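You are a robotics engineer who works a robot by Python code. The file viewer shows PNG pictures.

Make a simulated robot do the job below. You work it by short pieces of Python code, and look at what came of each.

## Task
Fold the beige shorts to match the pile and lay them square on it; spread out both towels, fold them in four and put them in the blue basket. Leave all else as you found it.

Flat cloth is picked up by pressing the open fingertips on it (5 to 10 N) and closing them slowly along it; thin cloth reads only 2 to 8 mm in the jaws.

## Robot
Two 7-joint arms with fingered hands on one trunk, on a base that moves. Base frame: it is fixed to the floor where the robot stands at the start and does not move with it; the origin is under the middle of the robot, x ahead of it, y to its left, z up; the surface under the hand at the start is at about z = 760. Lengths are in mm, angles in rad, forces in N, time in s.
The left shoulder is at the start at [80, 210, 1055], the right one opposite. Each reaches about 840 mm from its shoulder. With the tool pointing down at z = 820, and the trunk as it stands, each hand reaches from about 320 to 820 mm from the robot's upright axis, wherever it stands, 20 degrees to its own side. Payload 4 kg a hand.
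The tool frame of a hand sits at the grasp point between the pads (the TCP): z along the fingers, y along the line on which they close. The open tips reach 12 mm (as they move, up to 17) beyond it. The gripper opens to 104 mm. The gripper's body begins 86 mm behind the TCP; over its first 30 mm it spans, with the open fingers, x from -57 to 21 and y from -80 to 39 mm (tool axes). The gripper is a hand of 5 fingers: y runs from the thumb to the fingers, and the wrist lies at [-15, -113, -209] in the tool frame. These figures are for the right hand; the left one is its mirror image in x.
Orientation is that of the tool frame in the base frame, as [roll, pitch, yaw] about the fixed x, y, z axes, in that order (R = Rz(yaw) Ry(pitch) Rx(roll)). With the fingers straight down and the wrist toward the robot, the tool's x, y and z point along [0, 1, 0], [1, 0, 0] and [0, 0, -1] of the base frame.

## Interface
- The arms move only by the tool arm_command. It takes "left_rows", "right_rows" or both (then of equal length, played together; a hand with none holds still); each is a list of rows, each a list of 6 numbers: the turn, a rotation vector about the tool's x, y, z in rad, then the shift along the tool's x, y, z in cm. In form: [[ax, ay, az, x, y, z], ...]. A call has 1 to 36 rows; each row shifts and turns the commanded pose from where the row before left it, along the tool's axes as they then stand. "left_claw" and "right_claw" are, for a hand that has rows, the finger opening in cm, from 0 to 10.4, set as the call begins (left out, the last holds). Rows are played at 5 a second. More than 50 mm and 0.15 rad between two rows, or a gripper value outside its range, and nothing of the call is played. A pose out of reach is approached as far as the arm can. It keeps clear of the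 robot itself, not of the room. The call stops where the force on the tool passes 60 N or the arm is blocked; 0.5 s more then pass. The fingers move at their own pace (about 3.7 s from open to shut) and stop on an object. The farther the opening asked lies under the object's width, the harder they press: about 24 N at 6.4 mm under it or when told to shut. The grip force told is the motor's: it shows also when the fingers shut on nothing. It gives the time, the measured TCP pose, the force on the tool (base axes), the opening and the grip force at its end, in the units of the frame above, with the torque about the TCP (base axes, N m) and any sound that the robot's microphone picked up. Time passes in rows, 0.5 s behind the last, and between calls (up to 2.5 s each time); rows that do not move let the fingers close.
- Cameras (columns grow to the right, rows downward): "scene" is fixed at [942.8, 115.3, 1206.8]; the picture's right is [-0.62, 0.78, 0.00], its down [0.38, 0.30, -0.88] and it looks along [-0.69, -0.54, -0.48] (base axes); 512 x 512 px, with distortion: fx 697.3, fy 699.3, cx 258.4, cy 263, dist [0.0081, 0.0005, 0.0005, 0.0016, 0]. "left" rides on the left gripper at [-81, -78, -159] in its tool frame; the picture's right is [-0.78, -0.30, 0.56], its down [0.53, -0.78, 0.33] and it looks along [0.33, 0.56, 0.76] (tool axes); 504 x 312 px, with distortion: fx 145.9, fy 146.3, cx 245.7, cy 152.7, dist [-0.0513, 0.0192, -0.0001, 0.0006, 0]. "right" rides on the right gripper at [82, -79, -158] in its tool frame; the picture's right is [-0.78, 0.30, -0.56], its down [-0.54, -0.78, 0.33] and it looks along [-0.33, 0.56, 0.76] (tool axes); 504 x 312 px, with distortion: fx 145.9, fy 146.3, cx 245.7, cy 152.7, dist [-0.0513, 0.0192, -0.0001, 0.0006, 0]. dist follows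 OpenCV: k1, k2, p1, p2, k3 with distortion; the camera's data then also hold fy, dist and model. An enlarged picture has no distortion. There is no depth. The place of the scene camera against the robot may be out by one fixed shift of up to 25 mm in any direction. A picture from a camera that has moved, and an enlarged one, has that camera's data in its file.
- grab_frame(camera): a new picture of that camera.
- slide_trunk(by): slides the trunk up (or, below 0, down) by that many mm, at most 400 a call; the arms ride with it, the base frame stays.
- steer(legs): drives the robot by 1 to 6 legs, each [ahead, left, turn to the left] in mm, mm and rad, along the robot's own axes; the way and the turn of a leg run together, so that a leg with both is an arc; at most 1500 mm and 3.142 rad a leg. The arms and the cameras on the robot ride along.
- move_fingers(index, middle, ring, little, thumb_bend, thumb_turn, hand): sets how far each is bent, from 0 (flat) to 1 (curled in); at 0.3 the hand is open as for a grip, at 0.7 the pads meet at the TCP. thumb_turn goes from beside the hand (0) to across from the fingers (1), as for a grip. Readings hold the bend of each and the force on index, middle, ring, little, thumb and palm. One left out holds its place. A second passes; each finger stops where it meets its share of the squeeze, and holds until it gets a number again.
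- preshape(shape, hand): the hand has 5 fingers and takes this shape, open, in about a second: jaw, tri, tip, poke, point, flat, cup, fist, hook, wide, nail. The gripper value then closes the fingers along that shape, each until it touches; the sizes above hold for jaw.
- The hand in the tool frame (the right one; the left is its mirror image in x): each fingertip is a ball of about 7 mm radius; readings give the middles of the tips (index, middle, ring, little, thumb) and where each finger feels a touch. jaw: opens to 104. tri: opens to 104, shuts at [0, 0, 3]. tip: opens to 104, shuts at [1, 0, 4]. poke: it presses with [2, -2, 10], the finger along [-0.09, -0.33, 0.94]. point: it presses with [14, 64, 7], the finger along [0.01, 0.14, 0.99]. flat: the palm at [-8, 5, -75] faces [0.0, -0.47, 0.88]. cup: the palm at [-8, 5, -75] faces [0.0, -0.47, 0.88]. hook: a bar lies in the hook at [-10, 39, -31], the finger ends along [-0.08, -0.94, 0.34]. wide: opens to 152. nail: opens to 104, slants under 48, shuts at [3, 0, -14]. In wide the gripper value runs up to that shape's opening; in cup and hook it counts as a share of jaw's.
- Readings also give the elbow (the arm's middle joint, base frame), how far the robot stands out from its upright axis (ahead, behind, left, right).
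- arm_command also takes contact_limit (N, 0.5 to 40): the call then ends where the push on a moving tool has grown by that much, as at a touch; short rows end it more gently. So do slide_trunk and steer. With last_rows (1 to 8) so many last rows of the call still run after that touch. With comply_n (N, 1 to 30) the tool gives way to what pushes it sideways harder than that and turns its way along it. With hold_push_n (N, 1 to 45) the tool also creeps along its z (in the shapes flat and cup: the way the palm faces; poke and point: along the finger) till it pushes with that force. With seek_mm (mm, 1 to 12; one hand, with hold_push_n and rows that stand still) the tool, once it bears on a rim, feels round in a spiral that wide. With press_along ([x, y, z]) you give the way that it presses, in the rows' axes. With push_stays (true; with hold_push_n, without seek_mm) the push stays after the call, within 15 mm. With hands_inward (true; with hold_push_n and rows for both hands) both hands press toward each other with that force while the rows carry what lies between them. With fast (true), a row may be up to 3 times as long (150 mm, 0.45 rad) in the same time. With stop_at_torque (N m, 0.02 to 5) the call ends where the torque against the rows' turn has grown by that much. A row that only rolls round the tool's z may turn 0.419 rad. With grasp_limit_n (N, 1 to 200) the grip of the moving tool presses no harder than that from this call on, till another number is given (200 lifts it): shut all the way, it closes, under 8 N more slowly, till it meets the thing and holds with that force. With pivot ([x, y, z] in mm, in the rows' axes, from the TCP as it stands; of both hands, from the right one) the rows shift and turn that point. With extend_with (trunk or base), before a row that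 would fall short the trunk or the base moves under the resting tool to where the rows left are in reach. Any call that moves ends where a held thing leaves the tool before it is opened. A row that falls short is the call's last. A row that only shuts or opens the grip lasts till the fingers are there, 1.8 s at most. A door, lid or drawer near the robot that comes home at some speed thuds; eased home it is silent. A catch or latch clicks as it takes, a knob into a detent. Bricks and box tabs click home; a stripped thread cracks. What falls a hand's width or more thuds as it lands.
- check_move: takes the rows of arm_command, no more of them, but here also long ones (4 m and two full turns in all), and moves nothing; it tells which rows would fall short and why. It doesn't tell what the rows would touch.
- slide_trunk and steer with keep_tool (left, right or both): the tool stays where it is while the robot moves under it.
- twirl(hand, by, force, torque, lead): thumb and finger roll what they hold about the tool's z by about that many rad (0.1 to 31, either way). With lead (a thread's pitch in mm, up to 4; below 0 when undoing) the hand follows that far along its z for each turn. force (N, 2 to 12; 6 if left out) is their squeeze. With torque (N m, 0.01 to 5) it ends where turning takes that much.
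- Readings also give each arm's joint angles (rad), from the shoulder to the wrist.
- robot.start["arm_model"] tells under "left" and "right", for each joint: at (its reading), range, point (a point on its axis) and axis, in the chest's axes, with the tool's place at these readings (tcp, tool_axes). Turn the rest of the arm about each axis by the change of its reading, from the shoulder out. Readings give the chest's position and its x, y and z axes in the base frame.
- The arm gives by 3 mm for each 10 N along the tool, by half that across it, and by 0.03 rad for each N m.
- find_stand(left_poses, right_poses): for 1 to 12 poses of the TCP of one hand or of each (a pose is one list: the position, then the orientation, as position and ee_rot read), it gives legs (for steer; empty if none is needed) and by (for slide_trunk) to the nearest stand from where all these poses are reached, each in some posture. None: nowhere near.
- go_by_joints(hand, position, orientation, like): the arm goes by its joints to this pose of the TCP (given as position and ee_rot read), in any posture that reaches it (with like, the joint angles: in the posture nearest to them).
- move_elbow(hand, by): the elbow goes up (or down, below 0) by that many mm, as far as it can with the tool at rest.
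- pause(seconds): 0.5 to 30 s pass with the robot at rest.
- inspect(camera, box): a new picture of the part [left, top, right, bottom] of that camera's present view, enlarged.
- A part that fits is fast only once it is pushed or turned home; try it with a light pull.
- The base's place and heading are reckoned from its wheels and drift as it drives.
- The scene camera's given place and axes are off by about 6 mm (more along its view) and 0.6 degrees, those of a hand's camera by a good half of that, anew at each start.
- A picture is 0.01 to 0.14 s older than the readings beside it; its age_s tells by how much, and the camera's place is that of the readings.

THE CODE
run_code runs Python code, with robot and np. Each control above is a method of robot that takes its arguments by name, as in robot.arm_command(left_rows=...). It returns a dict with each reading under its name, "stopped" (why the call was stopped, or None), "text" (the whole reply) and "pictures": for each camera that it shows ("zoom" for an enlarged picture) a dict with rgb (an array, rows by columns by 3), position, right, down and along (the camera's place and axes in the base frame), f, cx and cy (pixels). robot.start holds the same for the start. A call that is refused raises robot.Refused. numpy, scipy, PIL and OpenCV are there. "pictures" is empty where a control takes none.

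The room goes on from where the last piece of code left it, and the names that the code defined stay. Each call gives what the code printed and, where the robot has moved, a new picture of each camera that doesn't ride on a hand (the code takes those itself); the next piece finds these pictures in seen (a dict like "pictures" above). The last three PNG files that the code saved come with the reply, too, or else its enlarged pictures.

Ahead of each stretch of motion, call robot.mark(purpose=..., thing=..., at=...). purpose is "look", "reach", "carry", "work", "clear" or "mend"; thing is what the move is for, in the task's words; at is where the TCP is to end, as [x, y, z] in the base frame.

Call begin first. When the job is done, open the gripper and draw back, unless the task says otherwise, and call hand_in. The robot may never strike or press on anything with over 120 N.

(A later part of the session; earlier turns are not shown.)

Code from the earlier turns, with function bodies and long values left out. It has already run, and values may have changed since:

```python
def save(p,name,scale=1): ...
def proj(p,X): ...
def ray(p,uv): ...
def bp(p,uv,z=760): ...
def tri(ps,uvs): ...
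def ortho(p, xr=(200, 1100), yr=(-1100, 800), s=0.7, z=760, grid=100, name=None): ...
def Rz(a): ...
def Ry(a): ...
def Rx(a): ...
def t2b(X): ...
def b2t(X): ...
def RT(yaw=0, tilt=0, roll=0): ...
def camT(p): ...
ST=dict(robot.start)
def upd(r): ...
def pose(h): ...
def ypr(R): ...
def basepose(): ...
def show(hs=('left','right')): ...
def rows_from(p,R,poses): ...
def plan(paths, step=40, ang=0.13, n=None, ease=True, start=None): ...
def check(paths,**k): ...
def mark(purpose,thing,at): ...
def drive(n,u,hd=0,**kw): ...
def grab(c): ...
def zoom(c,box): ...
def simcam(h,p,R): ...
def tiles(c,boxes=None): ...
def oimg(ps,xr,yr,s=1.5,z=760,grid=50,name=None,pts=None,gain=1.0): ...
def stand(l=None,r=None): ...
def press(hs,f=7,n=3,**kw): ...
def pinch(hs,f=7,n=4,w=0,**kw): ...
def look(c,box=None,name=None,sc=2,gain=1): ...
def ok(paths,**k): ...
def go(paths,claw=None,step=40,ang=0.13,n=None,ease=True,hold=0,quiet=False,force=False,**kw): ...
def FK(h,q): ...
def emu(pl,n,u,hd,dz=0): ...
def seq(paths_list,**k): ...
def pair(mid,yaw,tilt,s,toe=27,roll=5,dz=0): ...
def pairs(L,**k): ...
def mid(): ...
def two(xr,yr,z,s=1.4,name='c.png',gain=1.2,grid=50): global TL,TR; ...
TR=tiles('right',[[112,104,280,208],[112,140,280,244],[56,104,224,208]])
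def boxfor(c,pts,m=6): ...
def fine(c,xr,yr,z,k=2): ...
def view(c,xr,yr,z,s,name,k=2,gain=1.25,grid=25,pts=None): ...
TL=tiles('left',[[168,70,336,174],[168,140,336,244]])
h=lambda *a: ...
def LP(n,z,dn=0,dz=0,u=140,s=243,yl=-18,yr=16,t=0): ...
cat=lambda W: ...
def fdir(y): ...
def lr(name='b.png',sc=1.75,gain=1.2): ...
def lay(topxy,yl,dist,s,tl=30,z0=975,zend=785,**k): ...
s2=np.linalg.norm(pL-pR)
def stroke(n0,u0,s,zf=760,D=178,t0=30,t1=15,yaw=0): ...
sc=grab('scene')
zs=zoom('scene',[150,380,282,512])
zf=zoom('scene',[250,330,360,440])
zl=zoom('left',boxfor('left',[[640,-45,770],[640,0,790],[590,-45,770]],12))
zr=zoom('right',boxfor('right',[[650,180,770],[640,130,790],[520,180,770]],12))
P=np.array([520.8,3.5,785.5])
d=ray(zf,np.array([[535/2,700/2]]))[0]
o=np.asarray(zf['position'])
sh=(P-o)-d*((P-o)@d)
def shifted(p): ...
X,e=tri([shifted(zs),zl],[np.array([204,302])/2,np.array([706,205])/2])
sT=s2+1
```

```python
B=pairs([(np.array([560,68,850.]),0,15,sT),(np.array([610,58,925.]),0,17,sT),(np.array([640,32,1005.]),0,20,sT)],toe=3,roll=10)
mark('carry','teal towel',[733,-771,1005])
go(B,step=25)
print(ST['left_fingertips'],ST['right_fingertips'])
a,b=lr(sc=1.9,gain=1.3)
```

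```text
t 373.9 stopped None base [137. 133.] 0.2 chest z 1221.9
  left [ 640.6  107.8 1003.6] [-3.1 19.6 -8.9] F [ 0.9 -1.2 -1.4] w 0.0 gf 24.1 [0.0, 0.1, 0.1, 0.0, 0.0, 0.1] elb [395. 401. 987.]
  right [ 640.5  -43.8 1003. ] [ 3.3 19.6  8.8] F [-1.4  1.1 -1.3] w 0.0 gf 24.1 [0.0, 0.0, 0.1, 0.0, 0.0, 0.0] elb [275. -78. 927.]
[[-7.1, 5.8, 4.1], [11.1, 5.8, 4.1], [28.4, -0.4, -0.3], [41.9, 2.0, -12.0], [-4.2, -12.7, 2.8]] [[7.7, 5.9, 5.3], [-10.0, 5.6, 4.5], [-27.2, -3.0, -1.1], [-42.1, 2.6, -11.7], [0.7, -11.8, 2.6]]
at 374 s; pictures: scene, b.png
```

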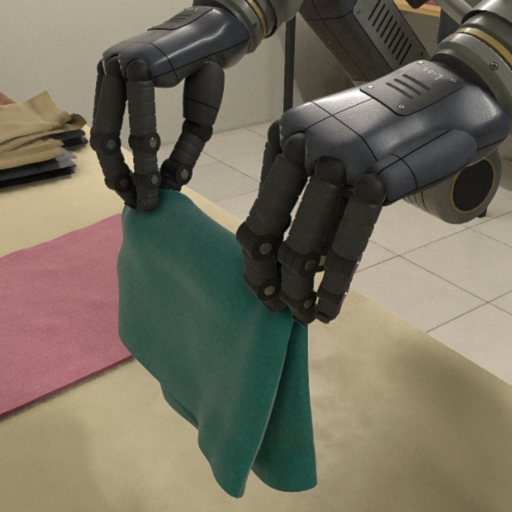

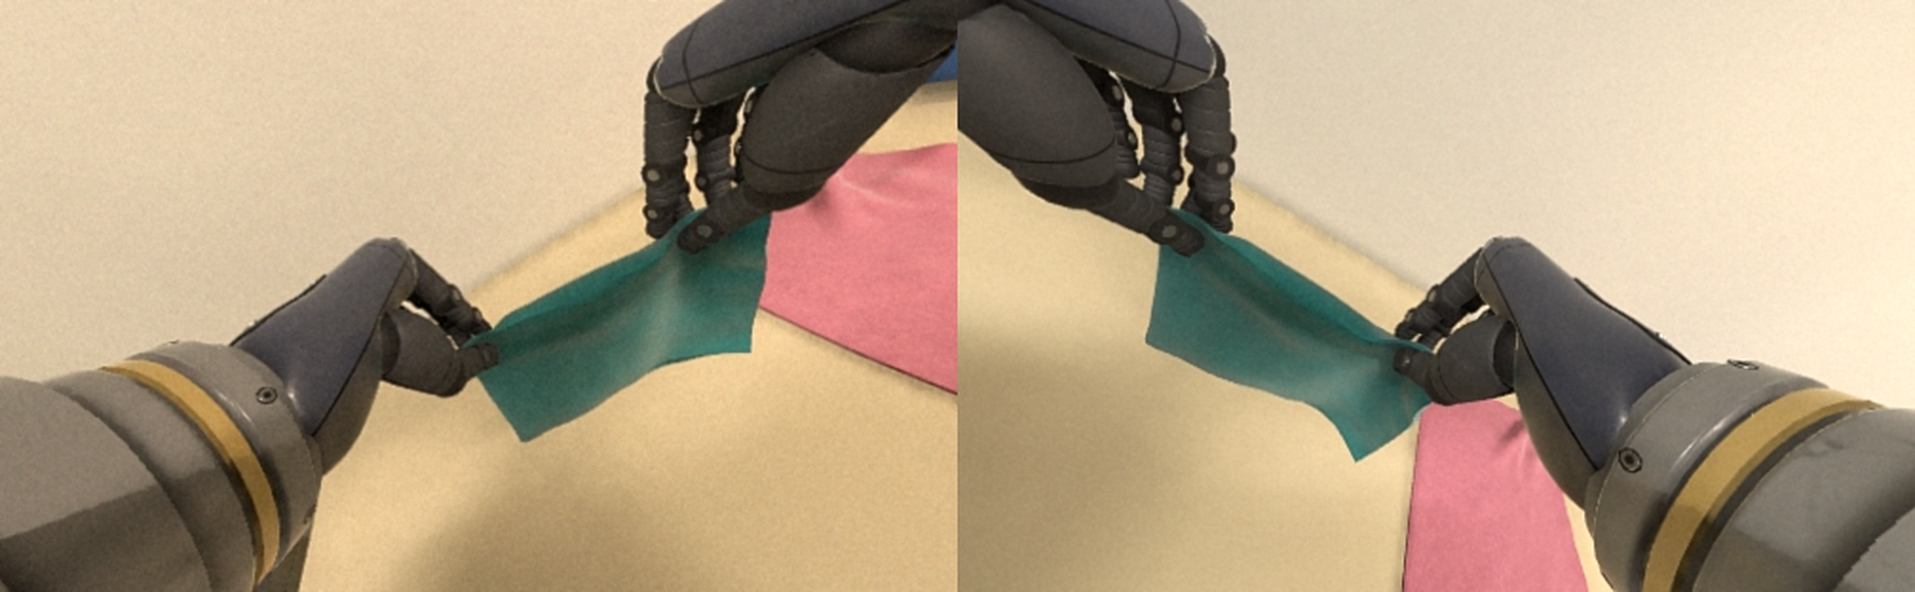

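```python
drive(230,-670,0)
print(ST['left_fingertips'],ST['right_fingertips'])
a,b=lr(sc=1.9,gain=1.3); two((650,1100),(-1050,-520),837,s=1.4)
```

```text
leg [ 9.1350e+01 -8.0305e+02 -3.0000e-03]
t 380.4 stopped None base [ 233. -656.] 0.7 chest z 1221.9
  left [ 736.3 -678.1 1003.7] [-2.5 20.  -9. ] F [ 0.4 -0.8 -1.9] w 0.0 gf 24.0 [0.0, 0.0, 0.0, 0.1, 0.0, 0.0] elb [ 487. -386.  986.]
  right [ 737.9 -829.9 1002.8] [ 3.9 19.6  8.8] F [-1.   1.3 -0.8] w 0.0 gf 23.9 [0.0, 0.0, 0.1, 0.0, 0.0, 0.0] elb [ 373. -867.  927.]
[[-7.1, 5.8, 4.1], [11.1, 5.8, 4.1], [28.4, -0.4, -0.3], [41.9, 2.0, -12.0], [-4.2, -12.7, 2.8]] [[7.7, 5.9, 5.3], [-10.0, 5.6, 4.5], [-27.2, -3.0, -1.1], [-42.1, 2.6, -11.7], [0.7, -11.8, 2.6]]
at 381 s; pictures: scene, b.png, c.png
```

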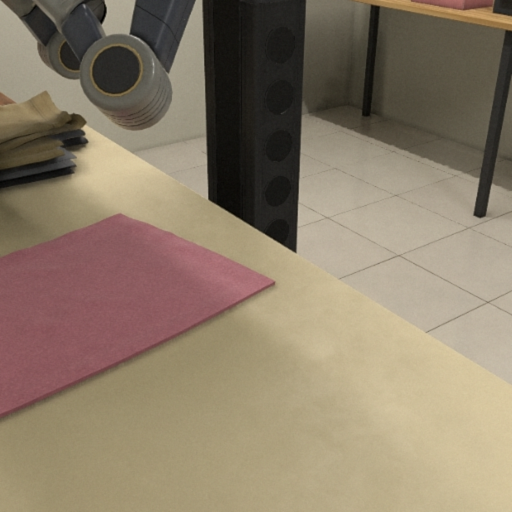

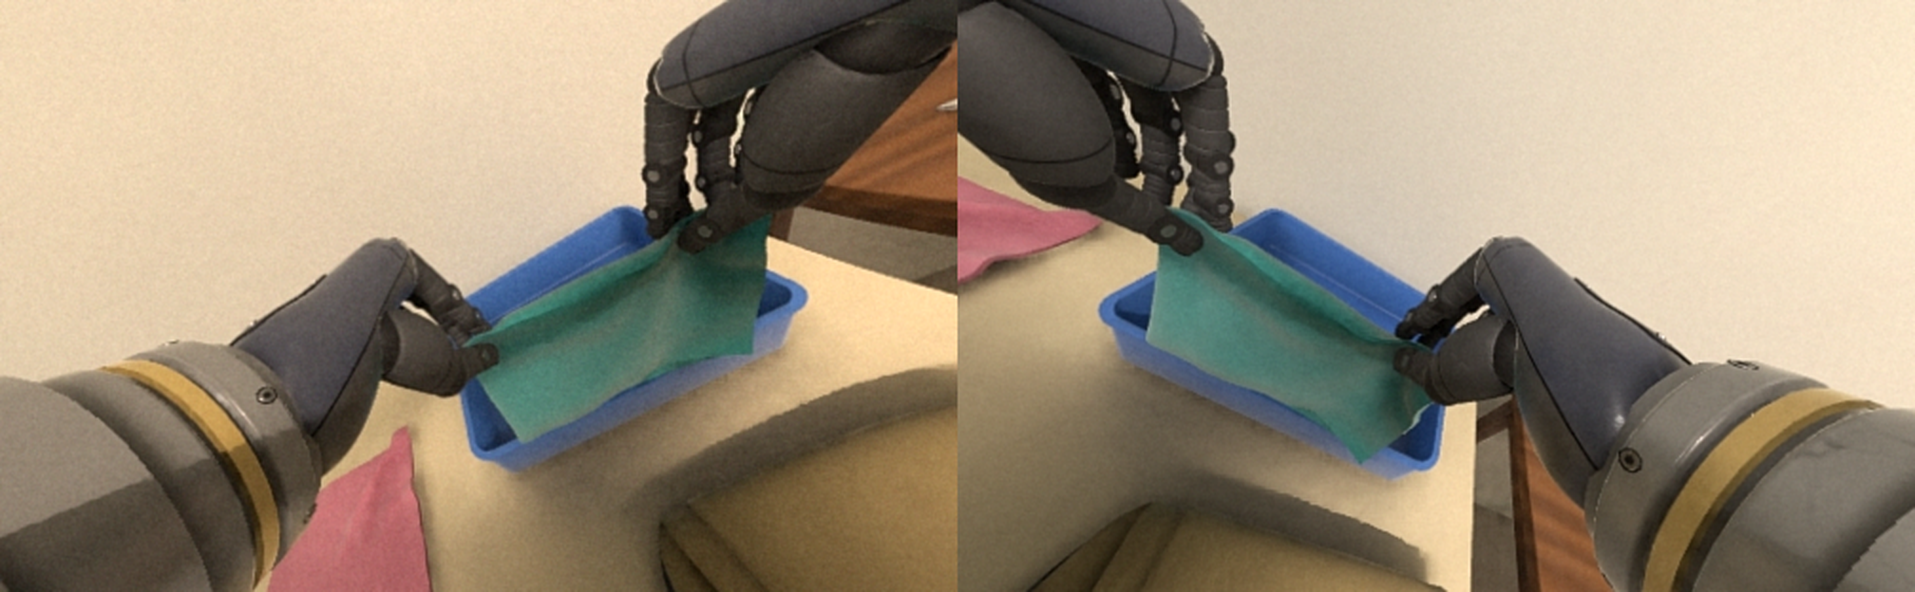

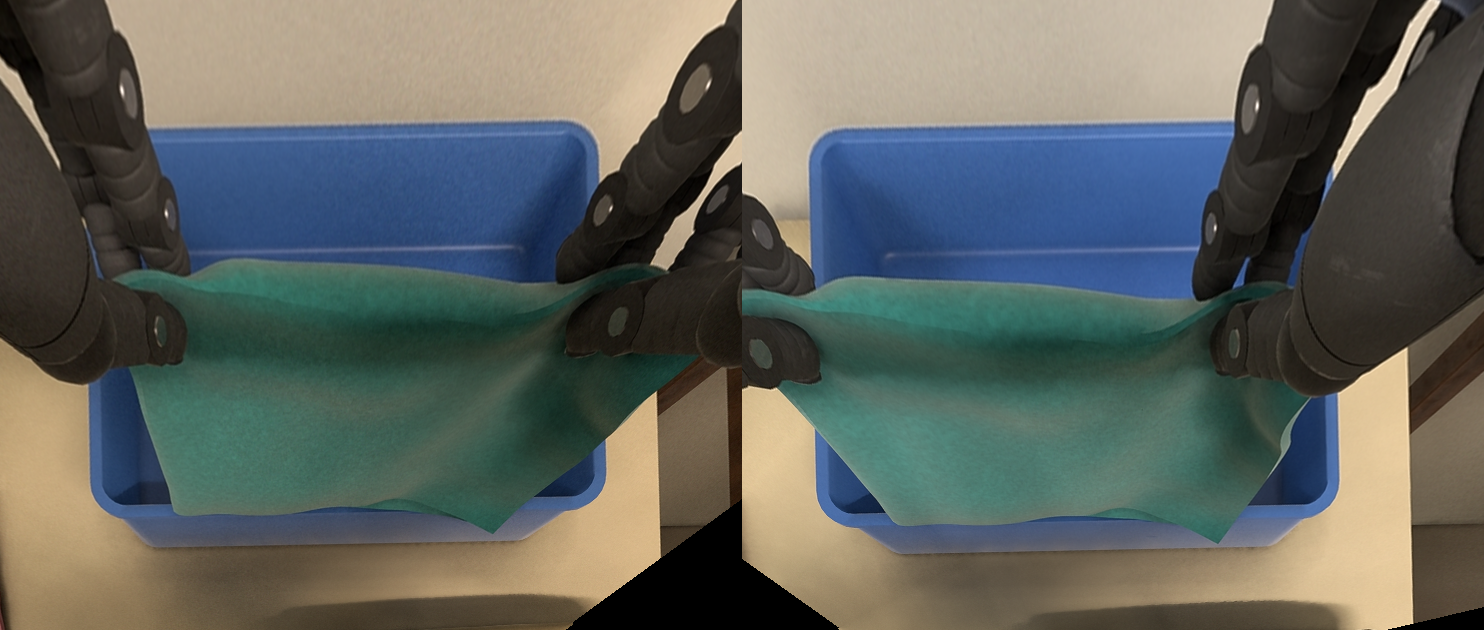

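```python
uB=-757
L1=[(np.array([860,uB,1003.]),0.5,25,sT),(np.array([945,uB,975.]),0.5,30,sT),(np.array([980,uB,930.]),0.5,32,sT)]
L2=stroke(992,uB,sT,zf=764,D=176,t0=32,t1=7,yaw=0.5)
B1=pairs(L1,toe=3,roll=10); B2=pairs(L2,toe=3,roll=10)
print(seq([B1,B2]))
mark('carry','teal towel',L2[-1][0])
go(B1,step=28)
a,b=lr(sc=1.9,gain=1.3)
```

```text
every row is in reach 
t 383.9 stopped None base [ 233. -657.] 0.7 chest z 1221.4
  left [ 978.8 -680.5  930.5] [-3.1 31.7 -8.2] F [-0.3 -0.5 -1.4] w 0.0 gf 24.0 [0.1, 0.1, 0.0, 0.1, 0.0, 0.0] elb [ 546. -429. 1035.]
  right [ 981.  -832.7  930.5] [ 3.8 31.9  8.4] F [-0.8  0.9 -0.3] w 0.0 gf 23.8 [0.0, 0.1, 0.0, 0.1, 0.1, 0.0] elb [ 485. -872.  973.]
at 384 s; pictures: scene, b.png
```

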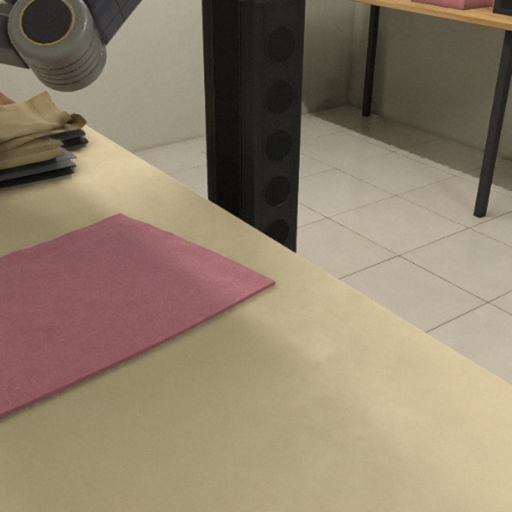

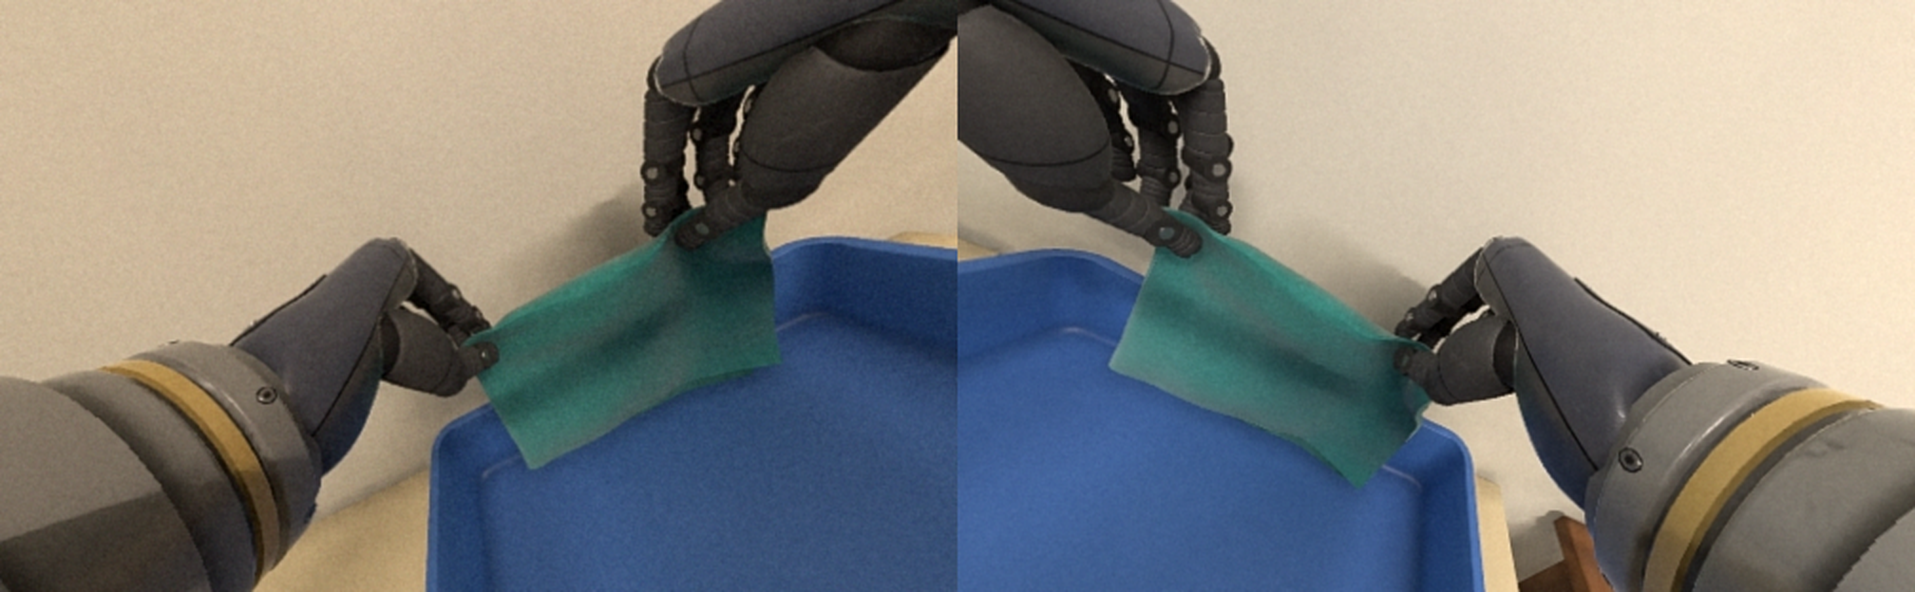

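```python
go(B2,step=18,ang=0.08)
print(ST['left_fingertips'],ST['right_fingertips'])
a,b=lr(sc=1.9,gain=1.4); two((700,1040),(-960,-570),778,s=1.9)
```

```text
t 388.0 stopped None base [ 233. -657.] 0.7 chest z 1221.8
  left [ 815.9 -682.4  791.6] [-2.2  7.8 -9.8] F [ 2.  -0.3  3. ] w 0.0 gf 23.8 [0.0, 0.1, 0.0, 0.0, 0.0, 0.0] elb [ 471. -406.  971.]
  right [ 817.  -835.2  791.7] [3.6 7.7 9.4] F [0.9 2.7 4.6] w 0.0 gf 24.0 [0.1, 0.0, 0.0, 0.0, 0.0, 0.0] elb [ 384. -869.  929.]
[[-6.5, 4.6, 5.3], [10.1, 6.4, 3.9], [28.4, -0.4, -0.3], [41.9, 2.0, -12.0], [-3.5, -12.4, 3.2]] [[7.4, 5.0, 4.7], [-10.9, 6.2, 5.7], [-27.2, -3.0, -1.1], [-42.1, 2.6, -11.7], [-0.3, -12.6, 3.3]]
at 388 s; pictures: scene, b.png, c.png
```

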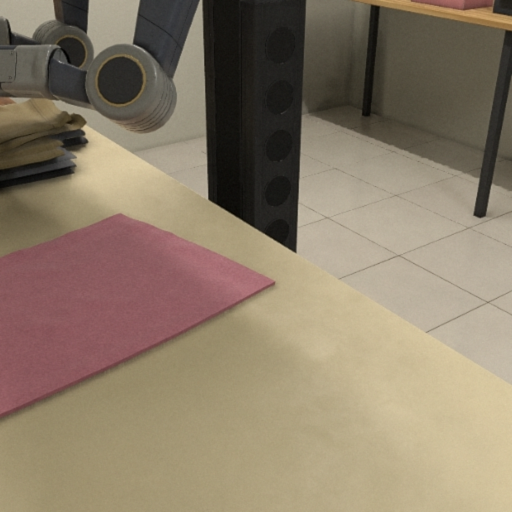

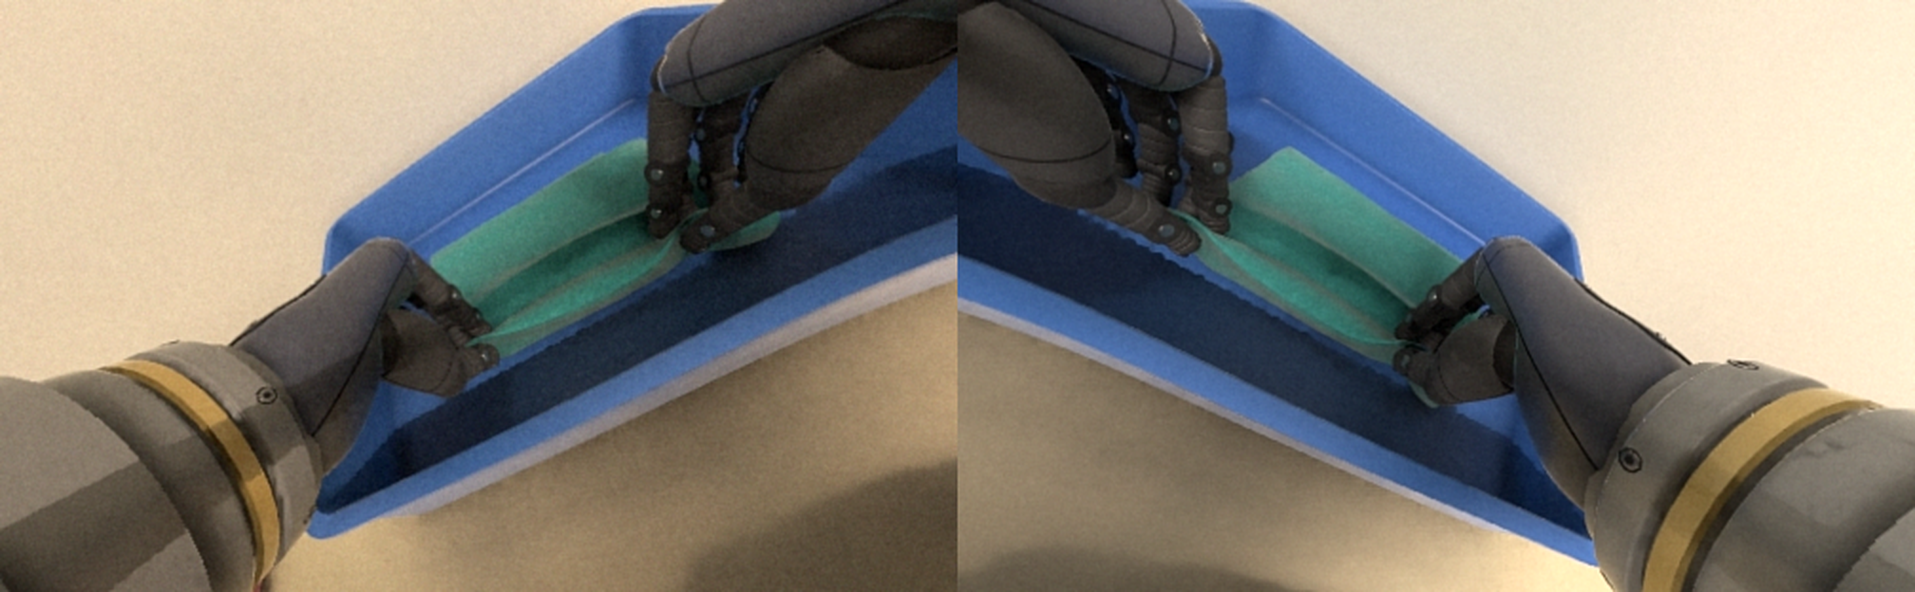

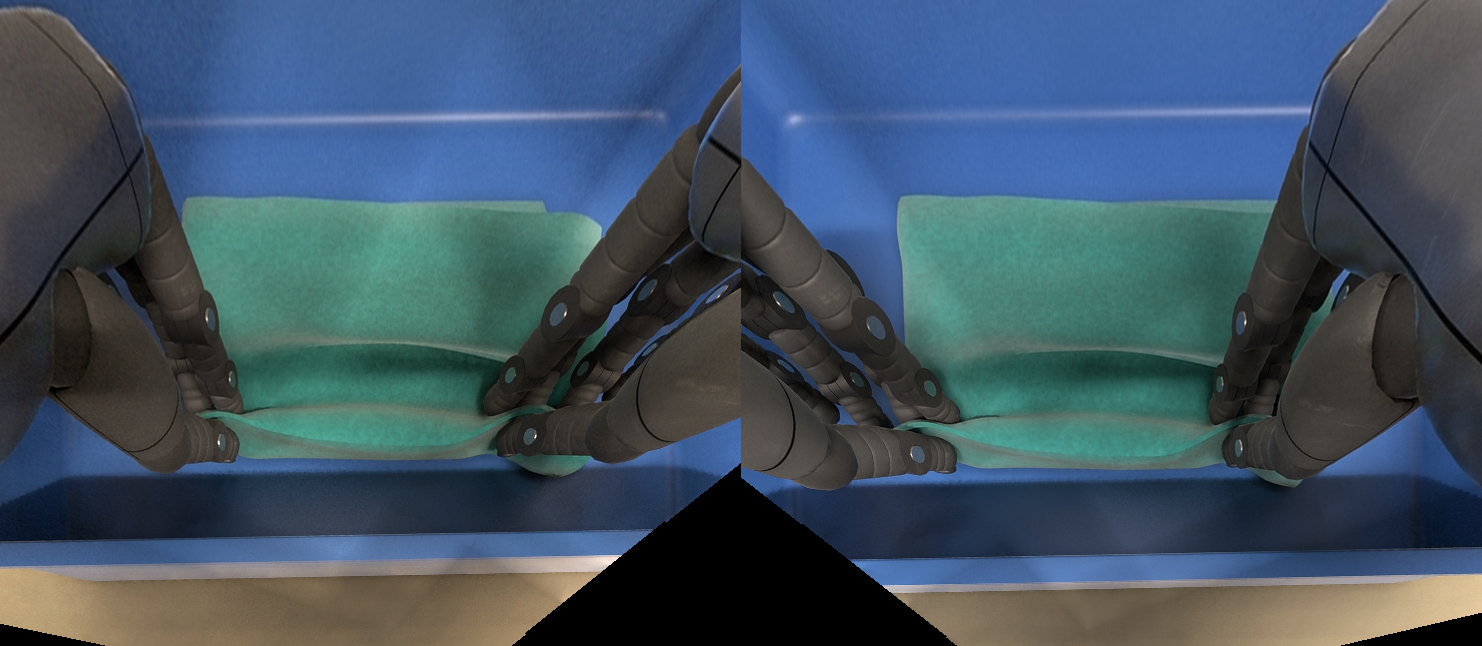

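```python
mark('clear','teal towel',[800,uB,930])
go(pairs([(np.array([808,uB-1,796.]),0.5,9,sT)],toe=3,roll=10),n=2,quiet=True)
go(pairs([(np.array([812,uB-1,797.]),0.5,9,sT)],toe=3,roll=10),claw={'left':4.0,'right':4.0},n=2,hold=3)
go(pairs([(np.array([808,uB-1,835.]),0.5,7,sT+4),(np.array([800,uB,930.]),0.5,3,sT+50)],toe=3,roll=8),step=28)
a,b=lr(sc=1.9,gain=1.4); two((700,1040),(-960,-570),780,s=1.9)
```

```text
t 390.2 stopped None base [ 233. -657.] 0.7 chest z 1221.7
  left [ 811.  -681.7  796.6] [-2.6  8.6 -9.4] F [-1.3  1.2 -0.5] w 41.2 gf 0.1 [0.1, 0.1, 0.1, 0.0, 0.1, 0.0] elb [ 466. -404.  968.]
  right [ 812.9 -833.9  797. ] [3.6 8.7 9.8] F [-1.5 -0.2  0.5] w 40.6 gf 0.0 [0.1, 0.0, 0.0, 0.1, 0.0, 0.1] elb [ 376. -869.  927.]
t 392.5 stopped None base [ 233. -657.] 0.7 chest z 1221.8
  left [ 799.4 -656.   929.8] [-2.6  3.3 -8. ] F [ 1.2  0.1 -0.9] w 41.2 gf 0.0 [0.0, 0.0, 0.0, 0.1, 0.0, 0.0] elb [ 510. -387. 1004.]
  right [ 800.6 -858.3  930. ] [3.7 3.3 7.5] F [-1.8  0.6 -1.7] w 40.3 gf 0.1 [0.1, 0.0, 0.0, 0.1, 0.1, 0.1] elb [ 439. -875.  948.]
at 393 s; pictures: scene, b.png, c.png
```

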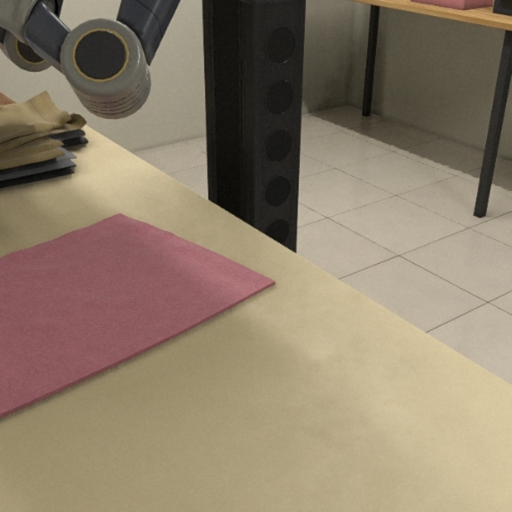

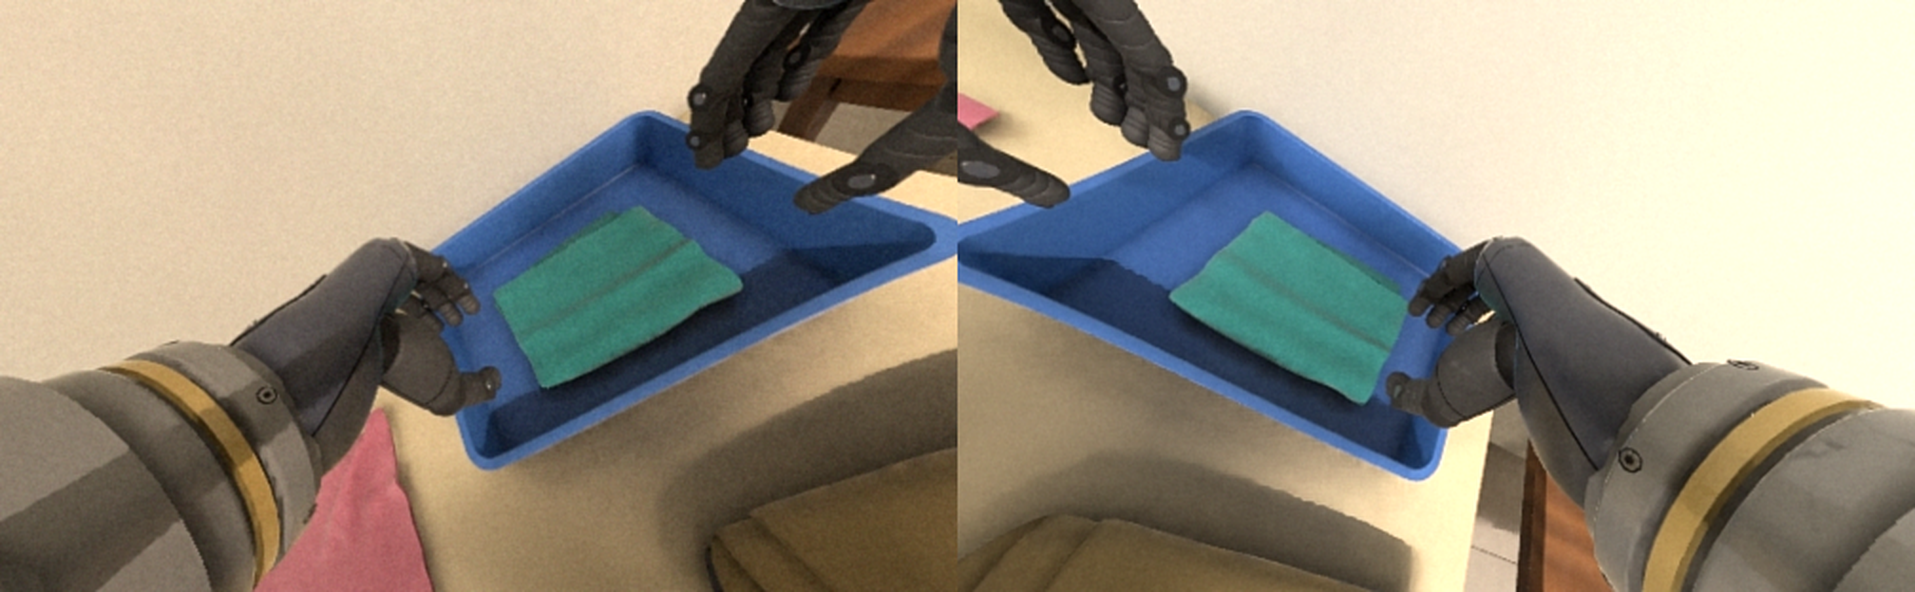

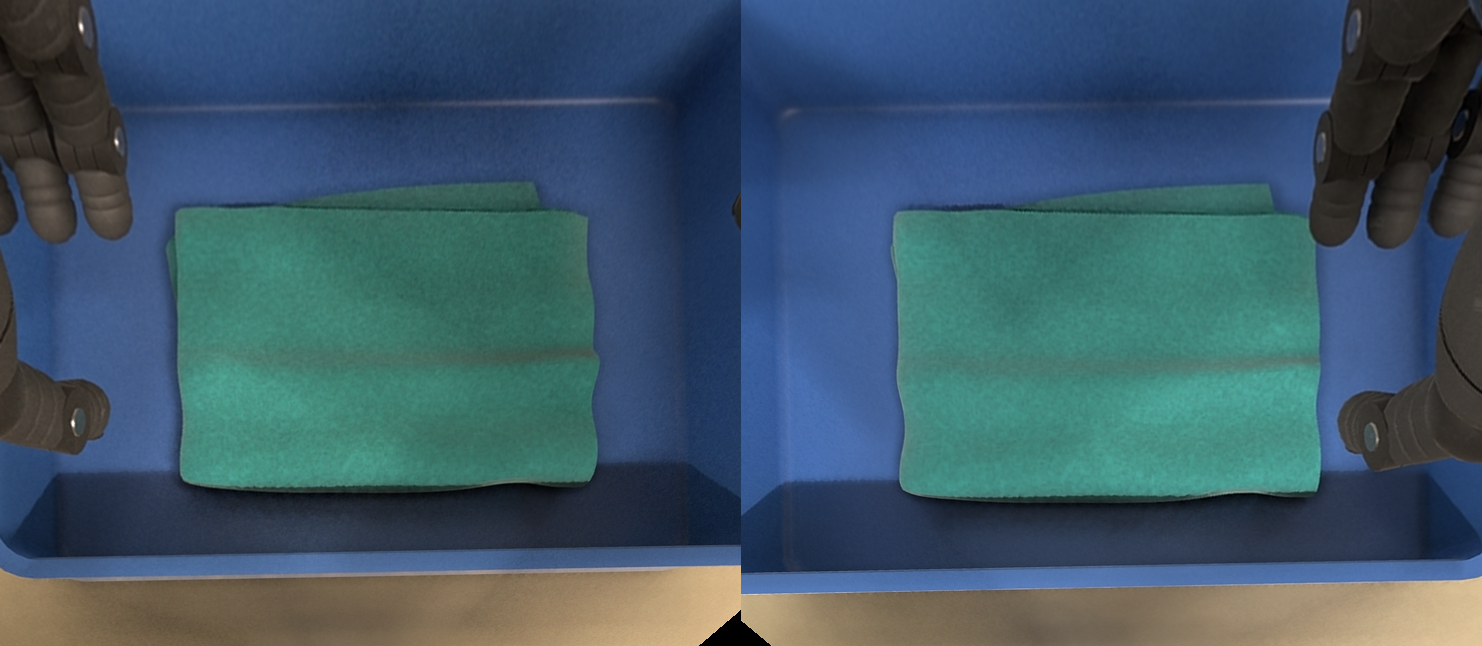

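```python
q=look('scene',[0,75,120,195],name='a.png',sc=2,gain=1.5)
oimg(TL,(330,950),(-620,-100),s=1.3,z=762,name='b.png',gain=1.3)
oimg(TR,(330,950),(-1100,-600),s=1.3,z=815,name='c.png',gain=1.5)
```

```text
at 393 s; pictures: a.png, b.png, c.png
```

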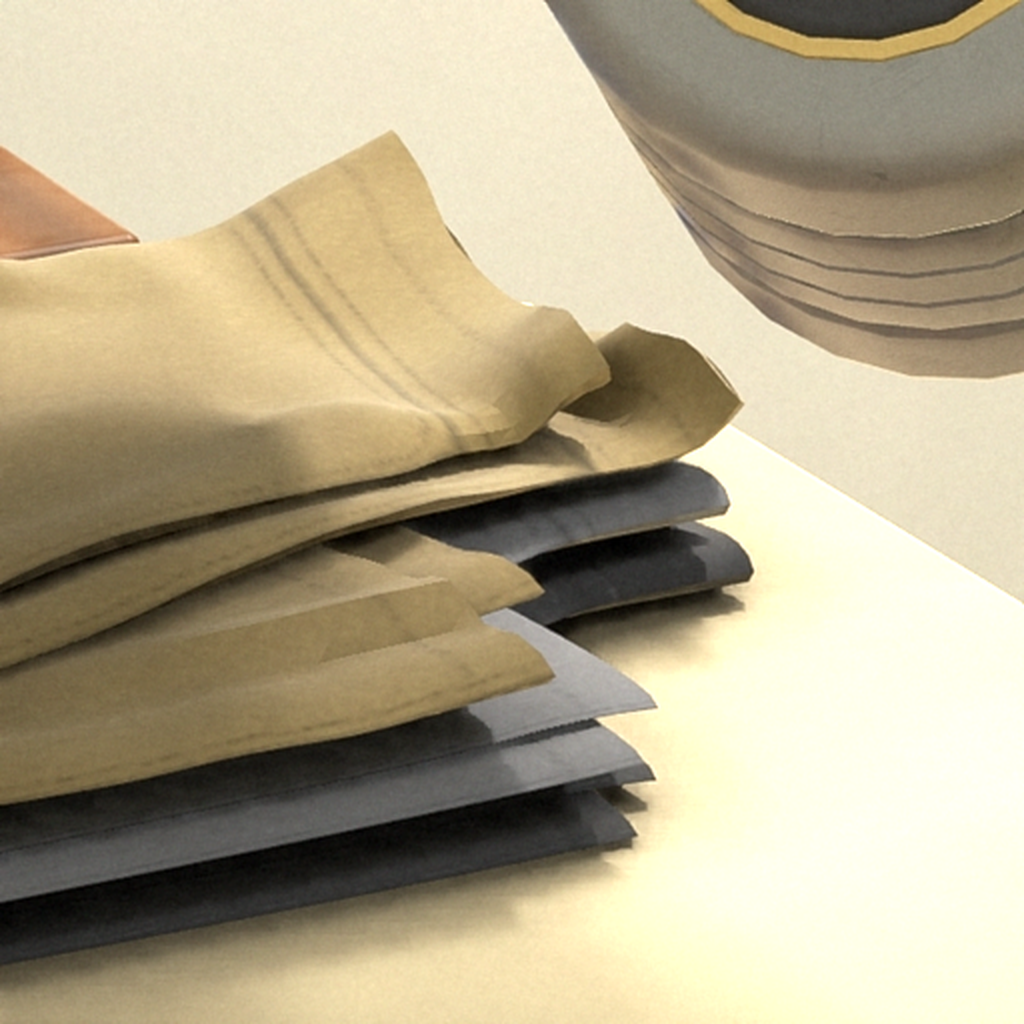

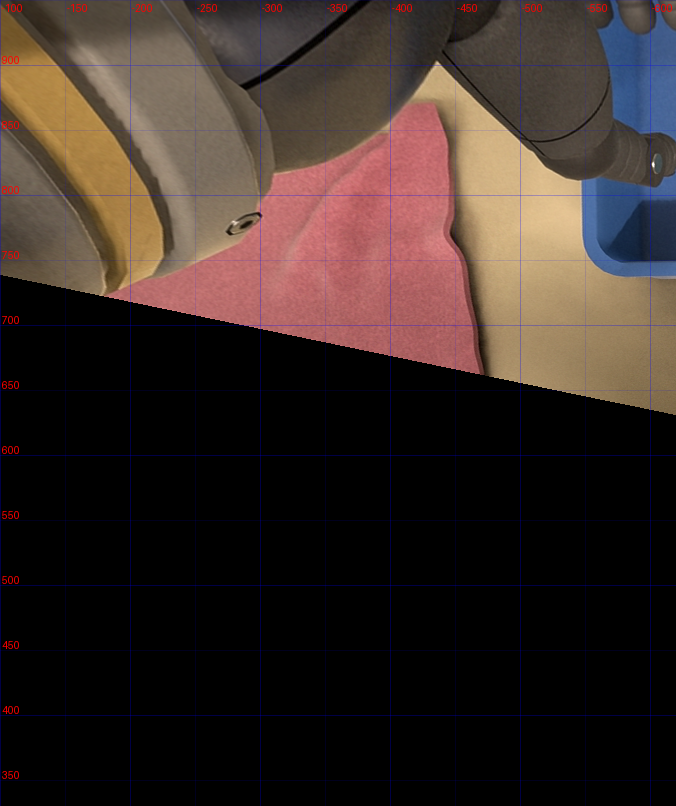

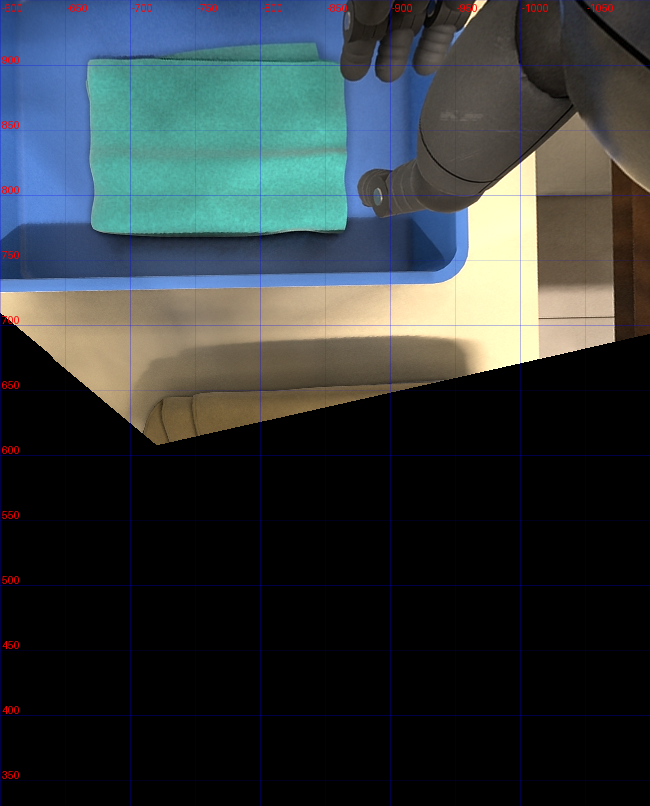

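```python
mark('reach','pink towel',[610,-328,950])
drive(137,-335,0)
go({'left':[(np.array([580,-190,950.]),RT(6,1,-4))],'right':[(np.array([625,-465,950.]),RT(10,1,4))]},claw={'left':4.8,'right':4.8},step=38)
two((330,950),(-600,-50),762,s=1.3)
```

```text
leg [-9.34490e+01  3.22181e+02 -1.30000e-02]
t 395.3 stopped None base [ 139. -343.] -0.2 chest z 1221.8
  left [ 704.5 -345.2  929.7] [-3.5  3.3 -8. ] F [ 0.1 -0.7  1. ] w 41.2 gf 0.1 [0.0, 0.0, 0.0, 0.0, 0.0, 0.1] elb [ 419.  -72. 1004.]
  right [ 702.6 -547.5  929.9] [2.8 3.2 7.6] F [-1.2  1.8  0. ] w 40.3 gf 0.0 [0.1, 0.0, 0.0, 0.0, 0.1, 0.0] elb [ 341. -559.  948.]
t 397.1 stopped None base [ 139. -343.] -0.2 chest z 1221.4
  left [ 579.9 -189.1  949.4] [ 5.9  0.9 -4. ] F [ 0.  -0.4  0.5] w 47.9 gf 0.1 [0.0, 0.0, 0.1, 0.1, 0.0, 0.0] elb [293. -36. 945.]
  right [ 624.5 -464.6  950.2] [9.9 1.1 4.1] F [-1.5 -0.1 -1.2] w 47.0 gf 0.2 [0.0, 0.0, 0.1, 0.1, 0.0, 0.1] elb [ 310. -545.  935.]
at 397 s; pictures: scene, c.png
```

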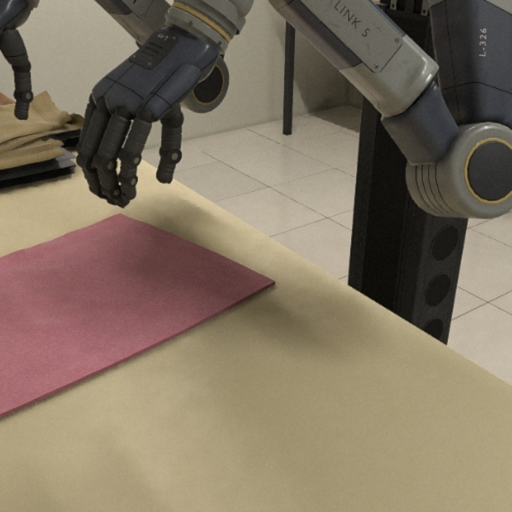

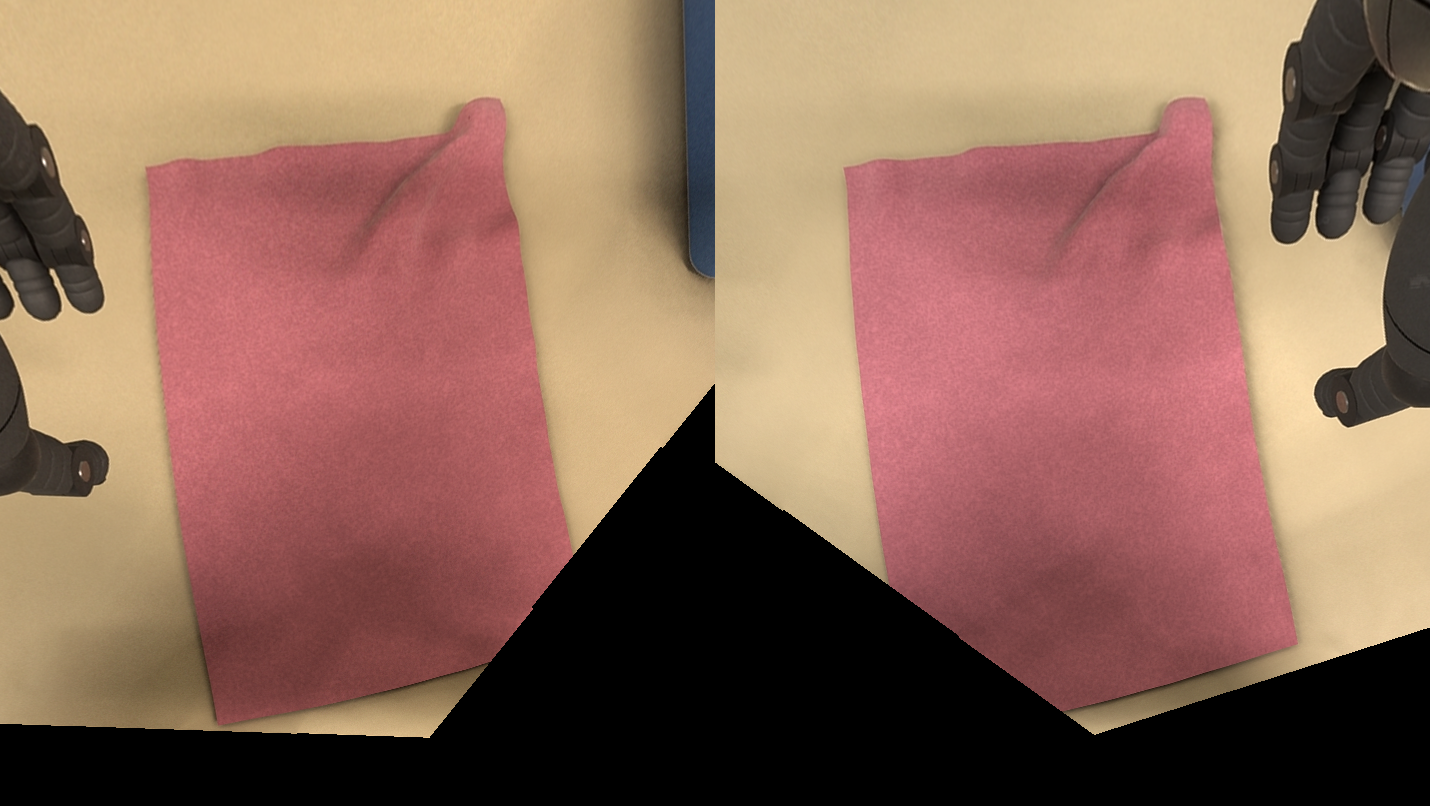

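```python
pL=np.array([620,-202,775.]); pR=np.array([668.5,-432.5,775.])
m1=(pL+pR)/2; s1=np.linalg.norm(pL-pR); y1=-np.degrees(np.arctan2(pL[0]-pR[0],pL[1]-pR[1])); print(m1,s1,y1)
A=pairs([(m1+[0,0,50],y1,2.5,s1),(m1,y1,2.5,s1)],toe=0,roll=5)
B1=pairs([(m1+[0,0,80],y1,2.5,s1),(m1+[8,10,172],y1+4,3,s1+2),(np.array([735,-220,982.]),38,7,s1+2)],toe=0,roll=5)
Bp,e=lay((770,-176),45,292,s1+2,tl=30,z0=968,zend=785); f=fdir(45); c=e+92*f
Cp=pairs([(c+[0,0,880],-45,2.5,190),(c+[0,0,778],-45,2.5,152),(c+[0,0,920],-45,2.5,152)],toe=3,roll=10)
print(np.round(e),np.round(c),seq([A,B1,Bp,Cp]))
mark('reach','pink towel',m1)
go(A,step=40)
press(('left','right'),8,n=3)
pinch(('left','right'),8,n=3)
print(ST['left_fingertips'],ST['right_fingertips'])
two((380,950),(-600,-50),762,s=1.3)
```

```text
[ 644.25 -317.25  775.  ] 235.5472351779999 11.882394152092738
[ 564. -382.    0.] [ 629. -317.    0.] every row is in reach 
t 398.8 stopped None base [ 139. -343.] -0.2 chest z 1221.8
  left [ 620.  -202.3  776.1] [12.   2.5 -5.1] F [ 2.6 -0.3  3.3] w 47.9 gf 0.2 [0.0, 0.1, 0.0, 0.0, 0.1, 0.0] elb [ 209. -112.  922.]
  right [ 668.7 -433.   776. ] [11.9  2.5  5. ] F [-0.5  0.8  2.3] w 47.6 gf 0.1 [0.1, 0.0, 0.1, 0.0, 0.1, 0.0] elb [ 263. -546.  925.]
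t 399.9 stopped None base [ 139. -343.] -0.2 chest z 1221.8
  left [ 619.7 -202.2  775.3] [11.9  2.4 -5.1] F [ 2.5 -0.4  7. ] w 47.6 gf 0.2 [0.0, 0.0, 0.1, 0.1, 0.0, 0.0] elb [ 209. -111.  922.]
  right [ 669.2 -432.6  775.1] [11.9  2.5  5. ] F [-1.7 -0.5  8.9] w 48.4 gf 0.0 [0.0, 0.0, 0.0, 0.1, 0.1, 0.0] elb [ 265. -546.  925.]
t 403.0 stopped None base [ 139. -343.] -0.2 chest z 1221.7
  left [ 619.9 -202.7  775.4] [12.   2.7 -5.2] F [ 0.7 -0.2  7.2] w 0.0 gf 23.9 [0.1, 0.0, 0.1, 0.1, 0.0, 0.1] elb [ 209. -112.  922.]
  right [ 668.8 -432.   774.9] [11.9  2.7  5.1] F [-3.4  0.7  8.3] w 0.0 gf 24.4 [0.0, 0.0, 0.0, 0.0, 0.0, 0.0] elb [ 264. -546.  925.]
[[-6.5, 0.9, 3.8], [10.3, 2.9, 3.7], [26.9, -0.4, 0.0], [41.4, 2.2, -11.9], [0.6, -14.5, 2.2]] [[6.1, 3.7, 4.0], [-11.5, 2.2, 3.7], [-26.6, -0.6, 1.3], [-42.3, 2.5, -12.4], [-0.1, -10.5, 2.9]]
at 403 s; pictures: scene, c.png
```

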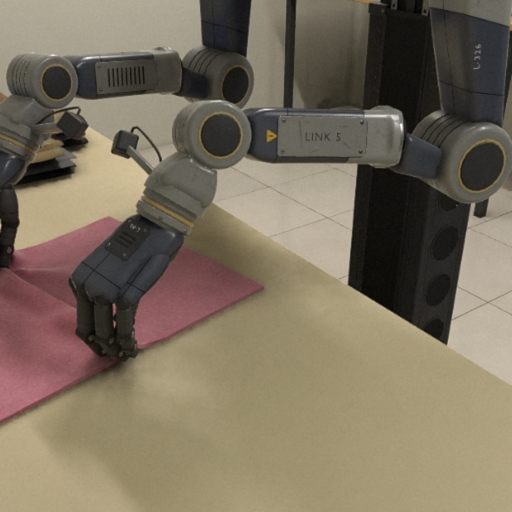

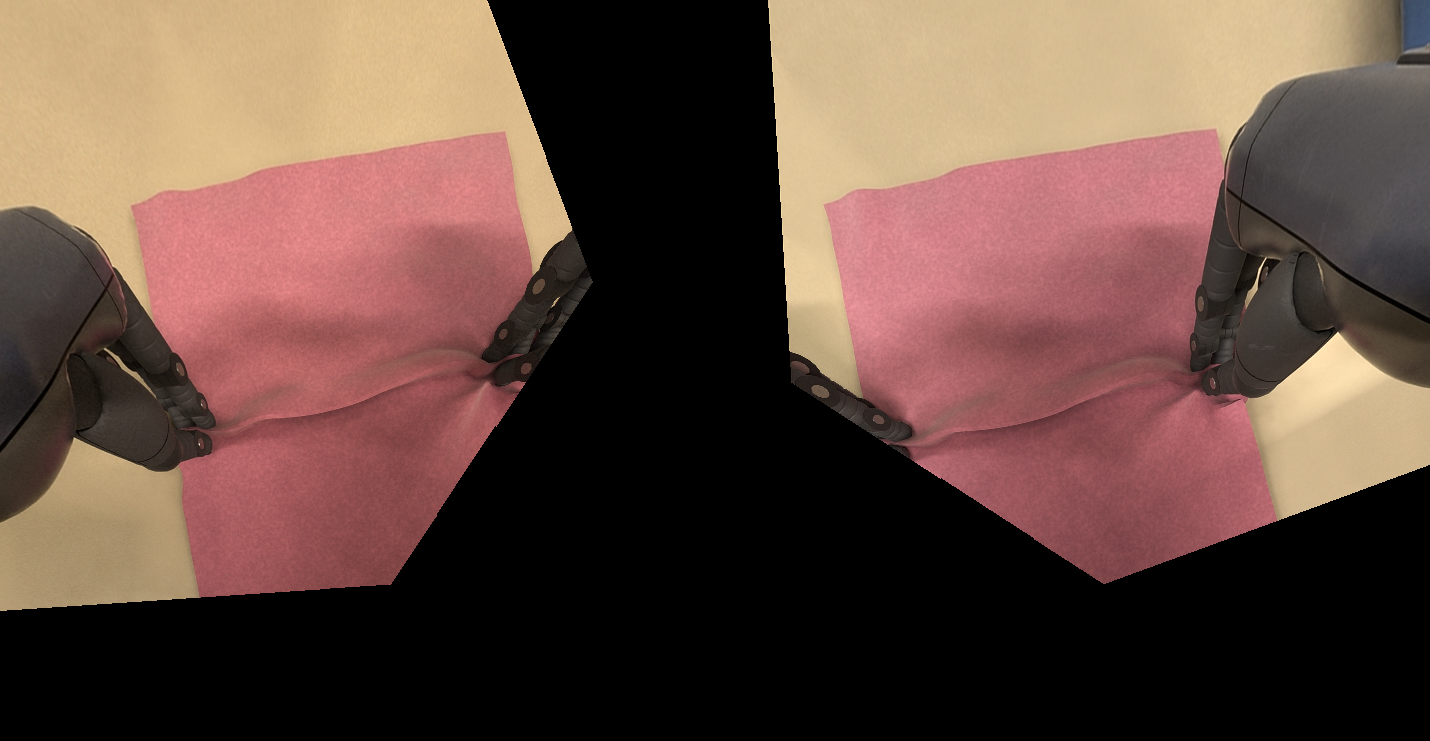

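```python
B1=pairs([(m1+[0,0,80],y1,2.5,s1),(m1+[10,12,178],y1+4,3,s1+2),(np.array([770,-176,985.]),45,8,s1+2)],toe=0,roll=5)
mark('work','pink towel',[770,-176,985])
go(B1,step=22,ang=0.08)
print(ST['left_fingertips'],ST['right_fingertips'])
a,b=lr(sc=1.9,gain=1.1)
```

```text
t 408.2 stopped None base [ 139. -343.] -0.2 chest z 1221.7
  left [687.  -92.8 981.1] [45.1  8.1 -4.9] F [ 1.4 -1.2  0.1] w 0.0 gf 24.0 [0.1, 0.1, 0.0, 0.0, 0.0, 0.1] elb [374. -23. 987.]
  right [ 854.5 -259.4  978.9] [45.1  7.6  5. ] F [-1.7  1.3 -0.3] w 0.0 gf 24.2 [0.1, 0.0, 0.1, 0.0, 0.0, 0.0] elb [ 492. -472. 1125.]
[[-7.2, 2.2, 3.7], [14.2, 2.4, 3.8], [26.9, -0.4, 0.0], [41.4, 2.2, -11.9], [1.6, -13.3, 3.2]] [[6.3, 3.9, 4.1], [-11.5, 2.2, 3.7], [-26.6, -0.6, 1.3], [-42.3, 2.5, -12.4], [0.8, -11.7, 3.3]]
at 408 s; pictures: scene, b.png
```

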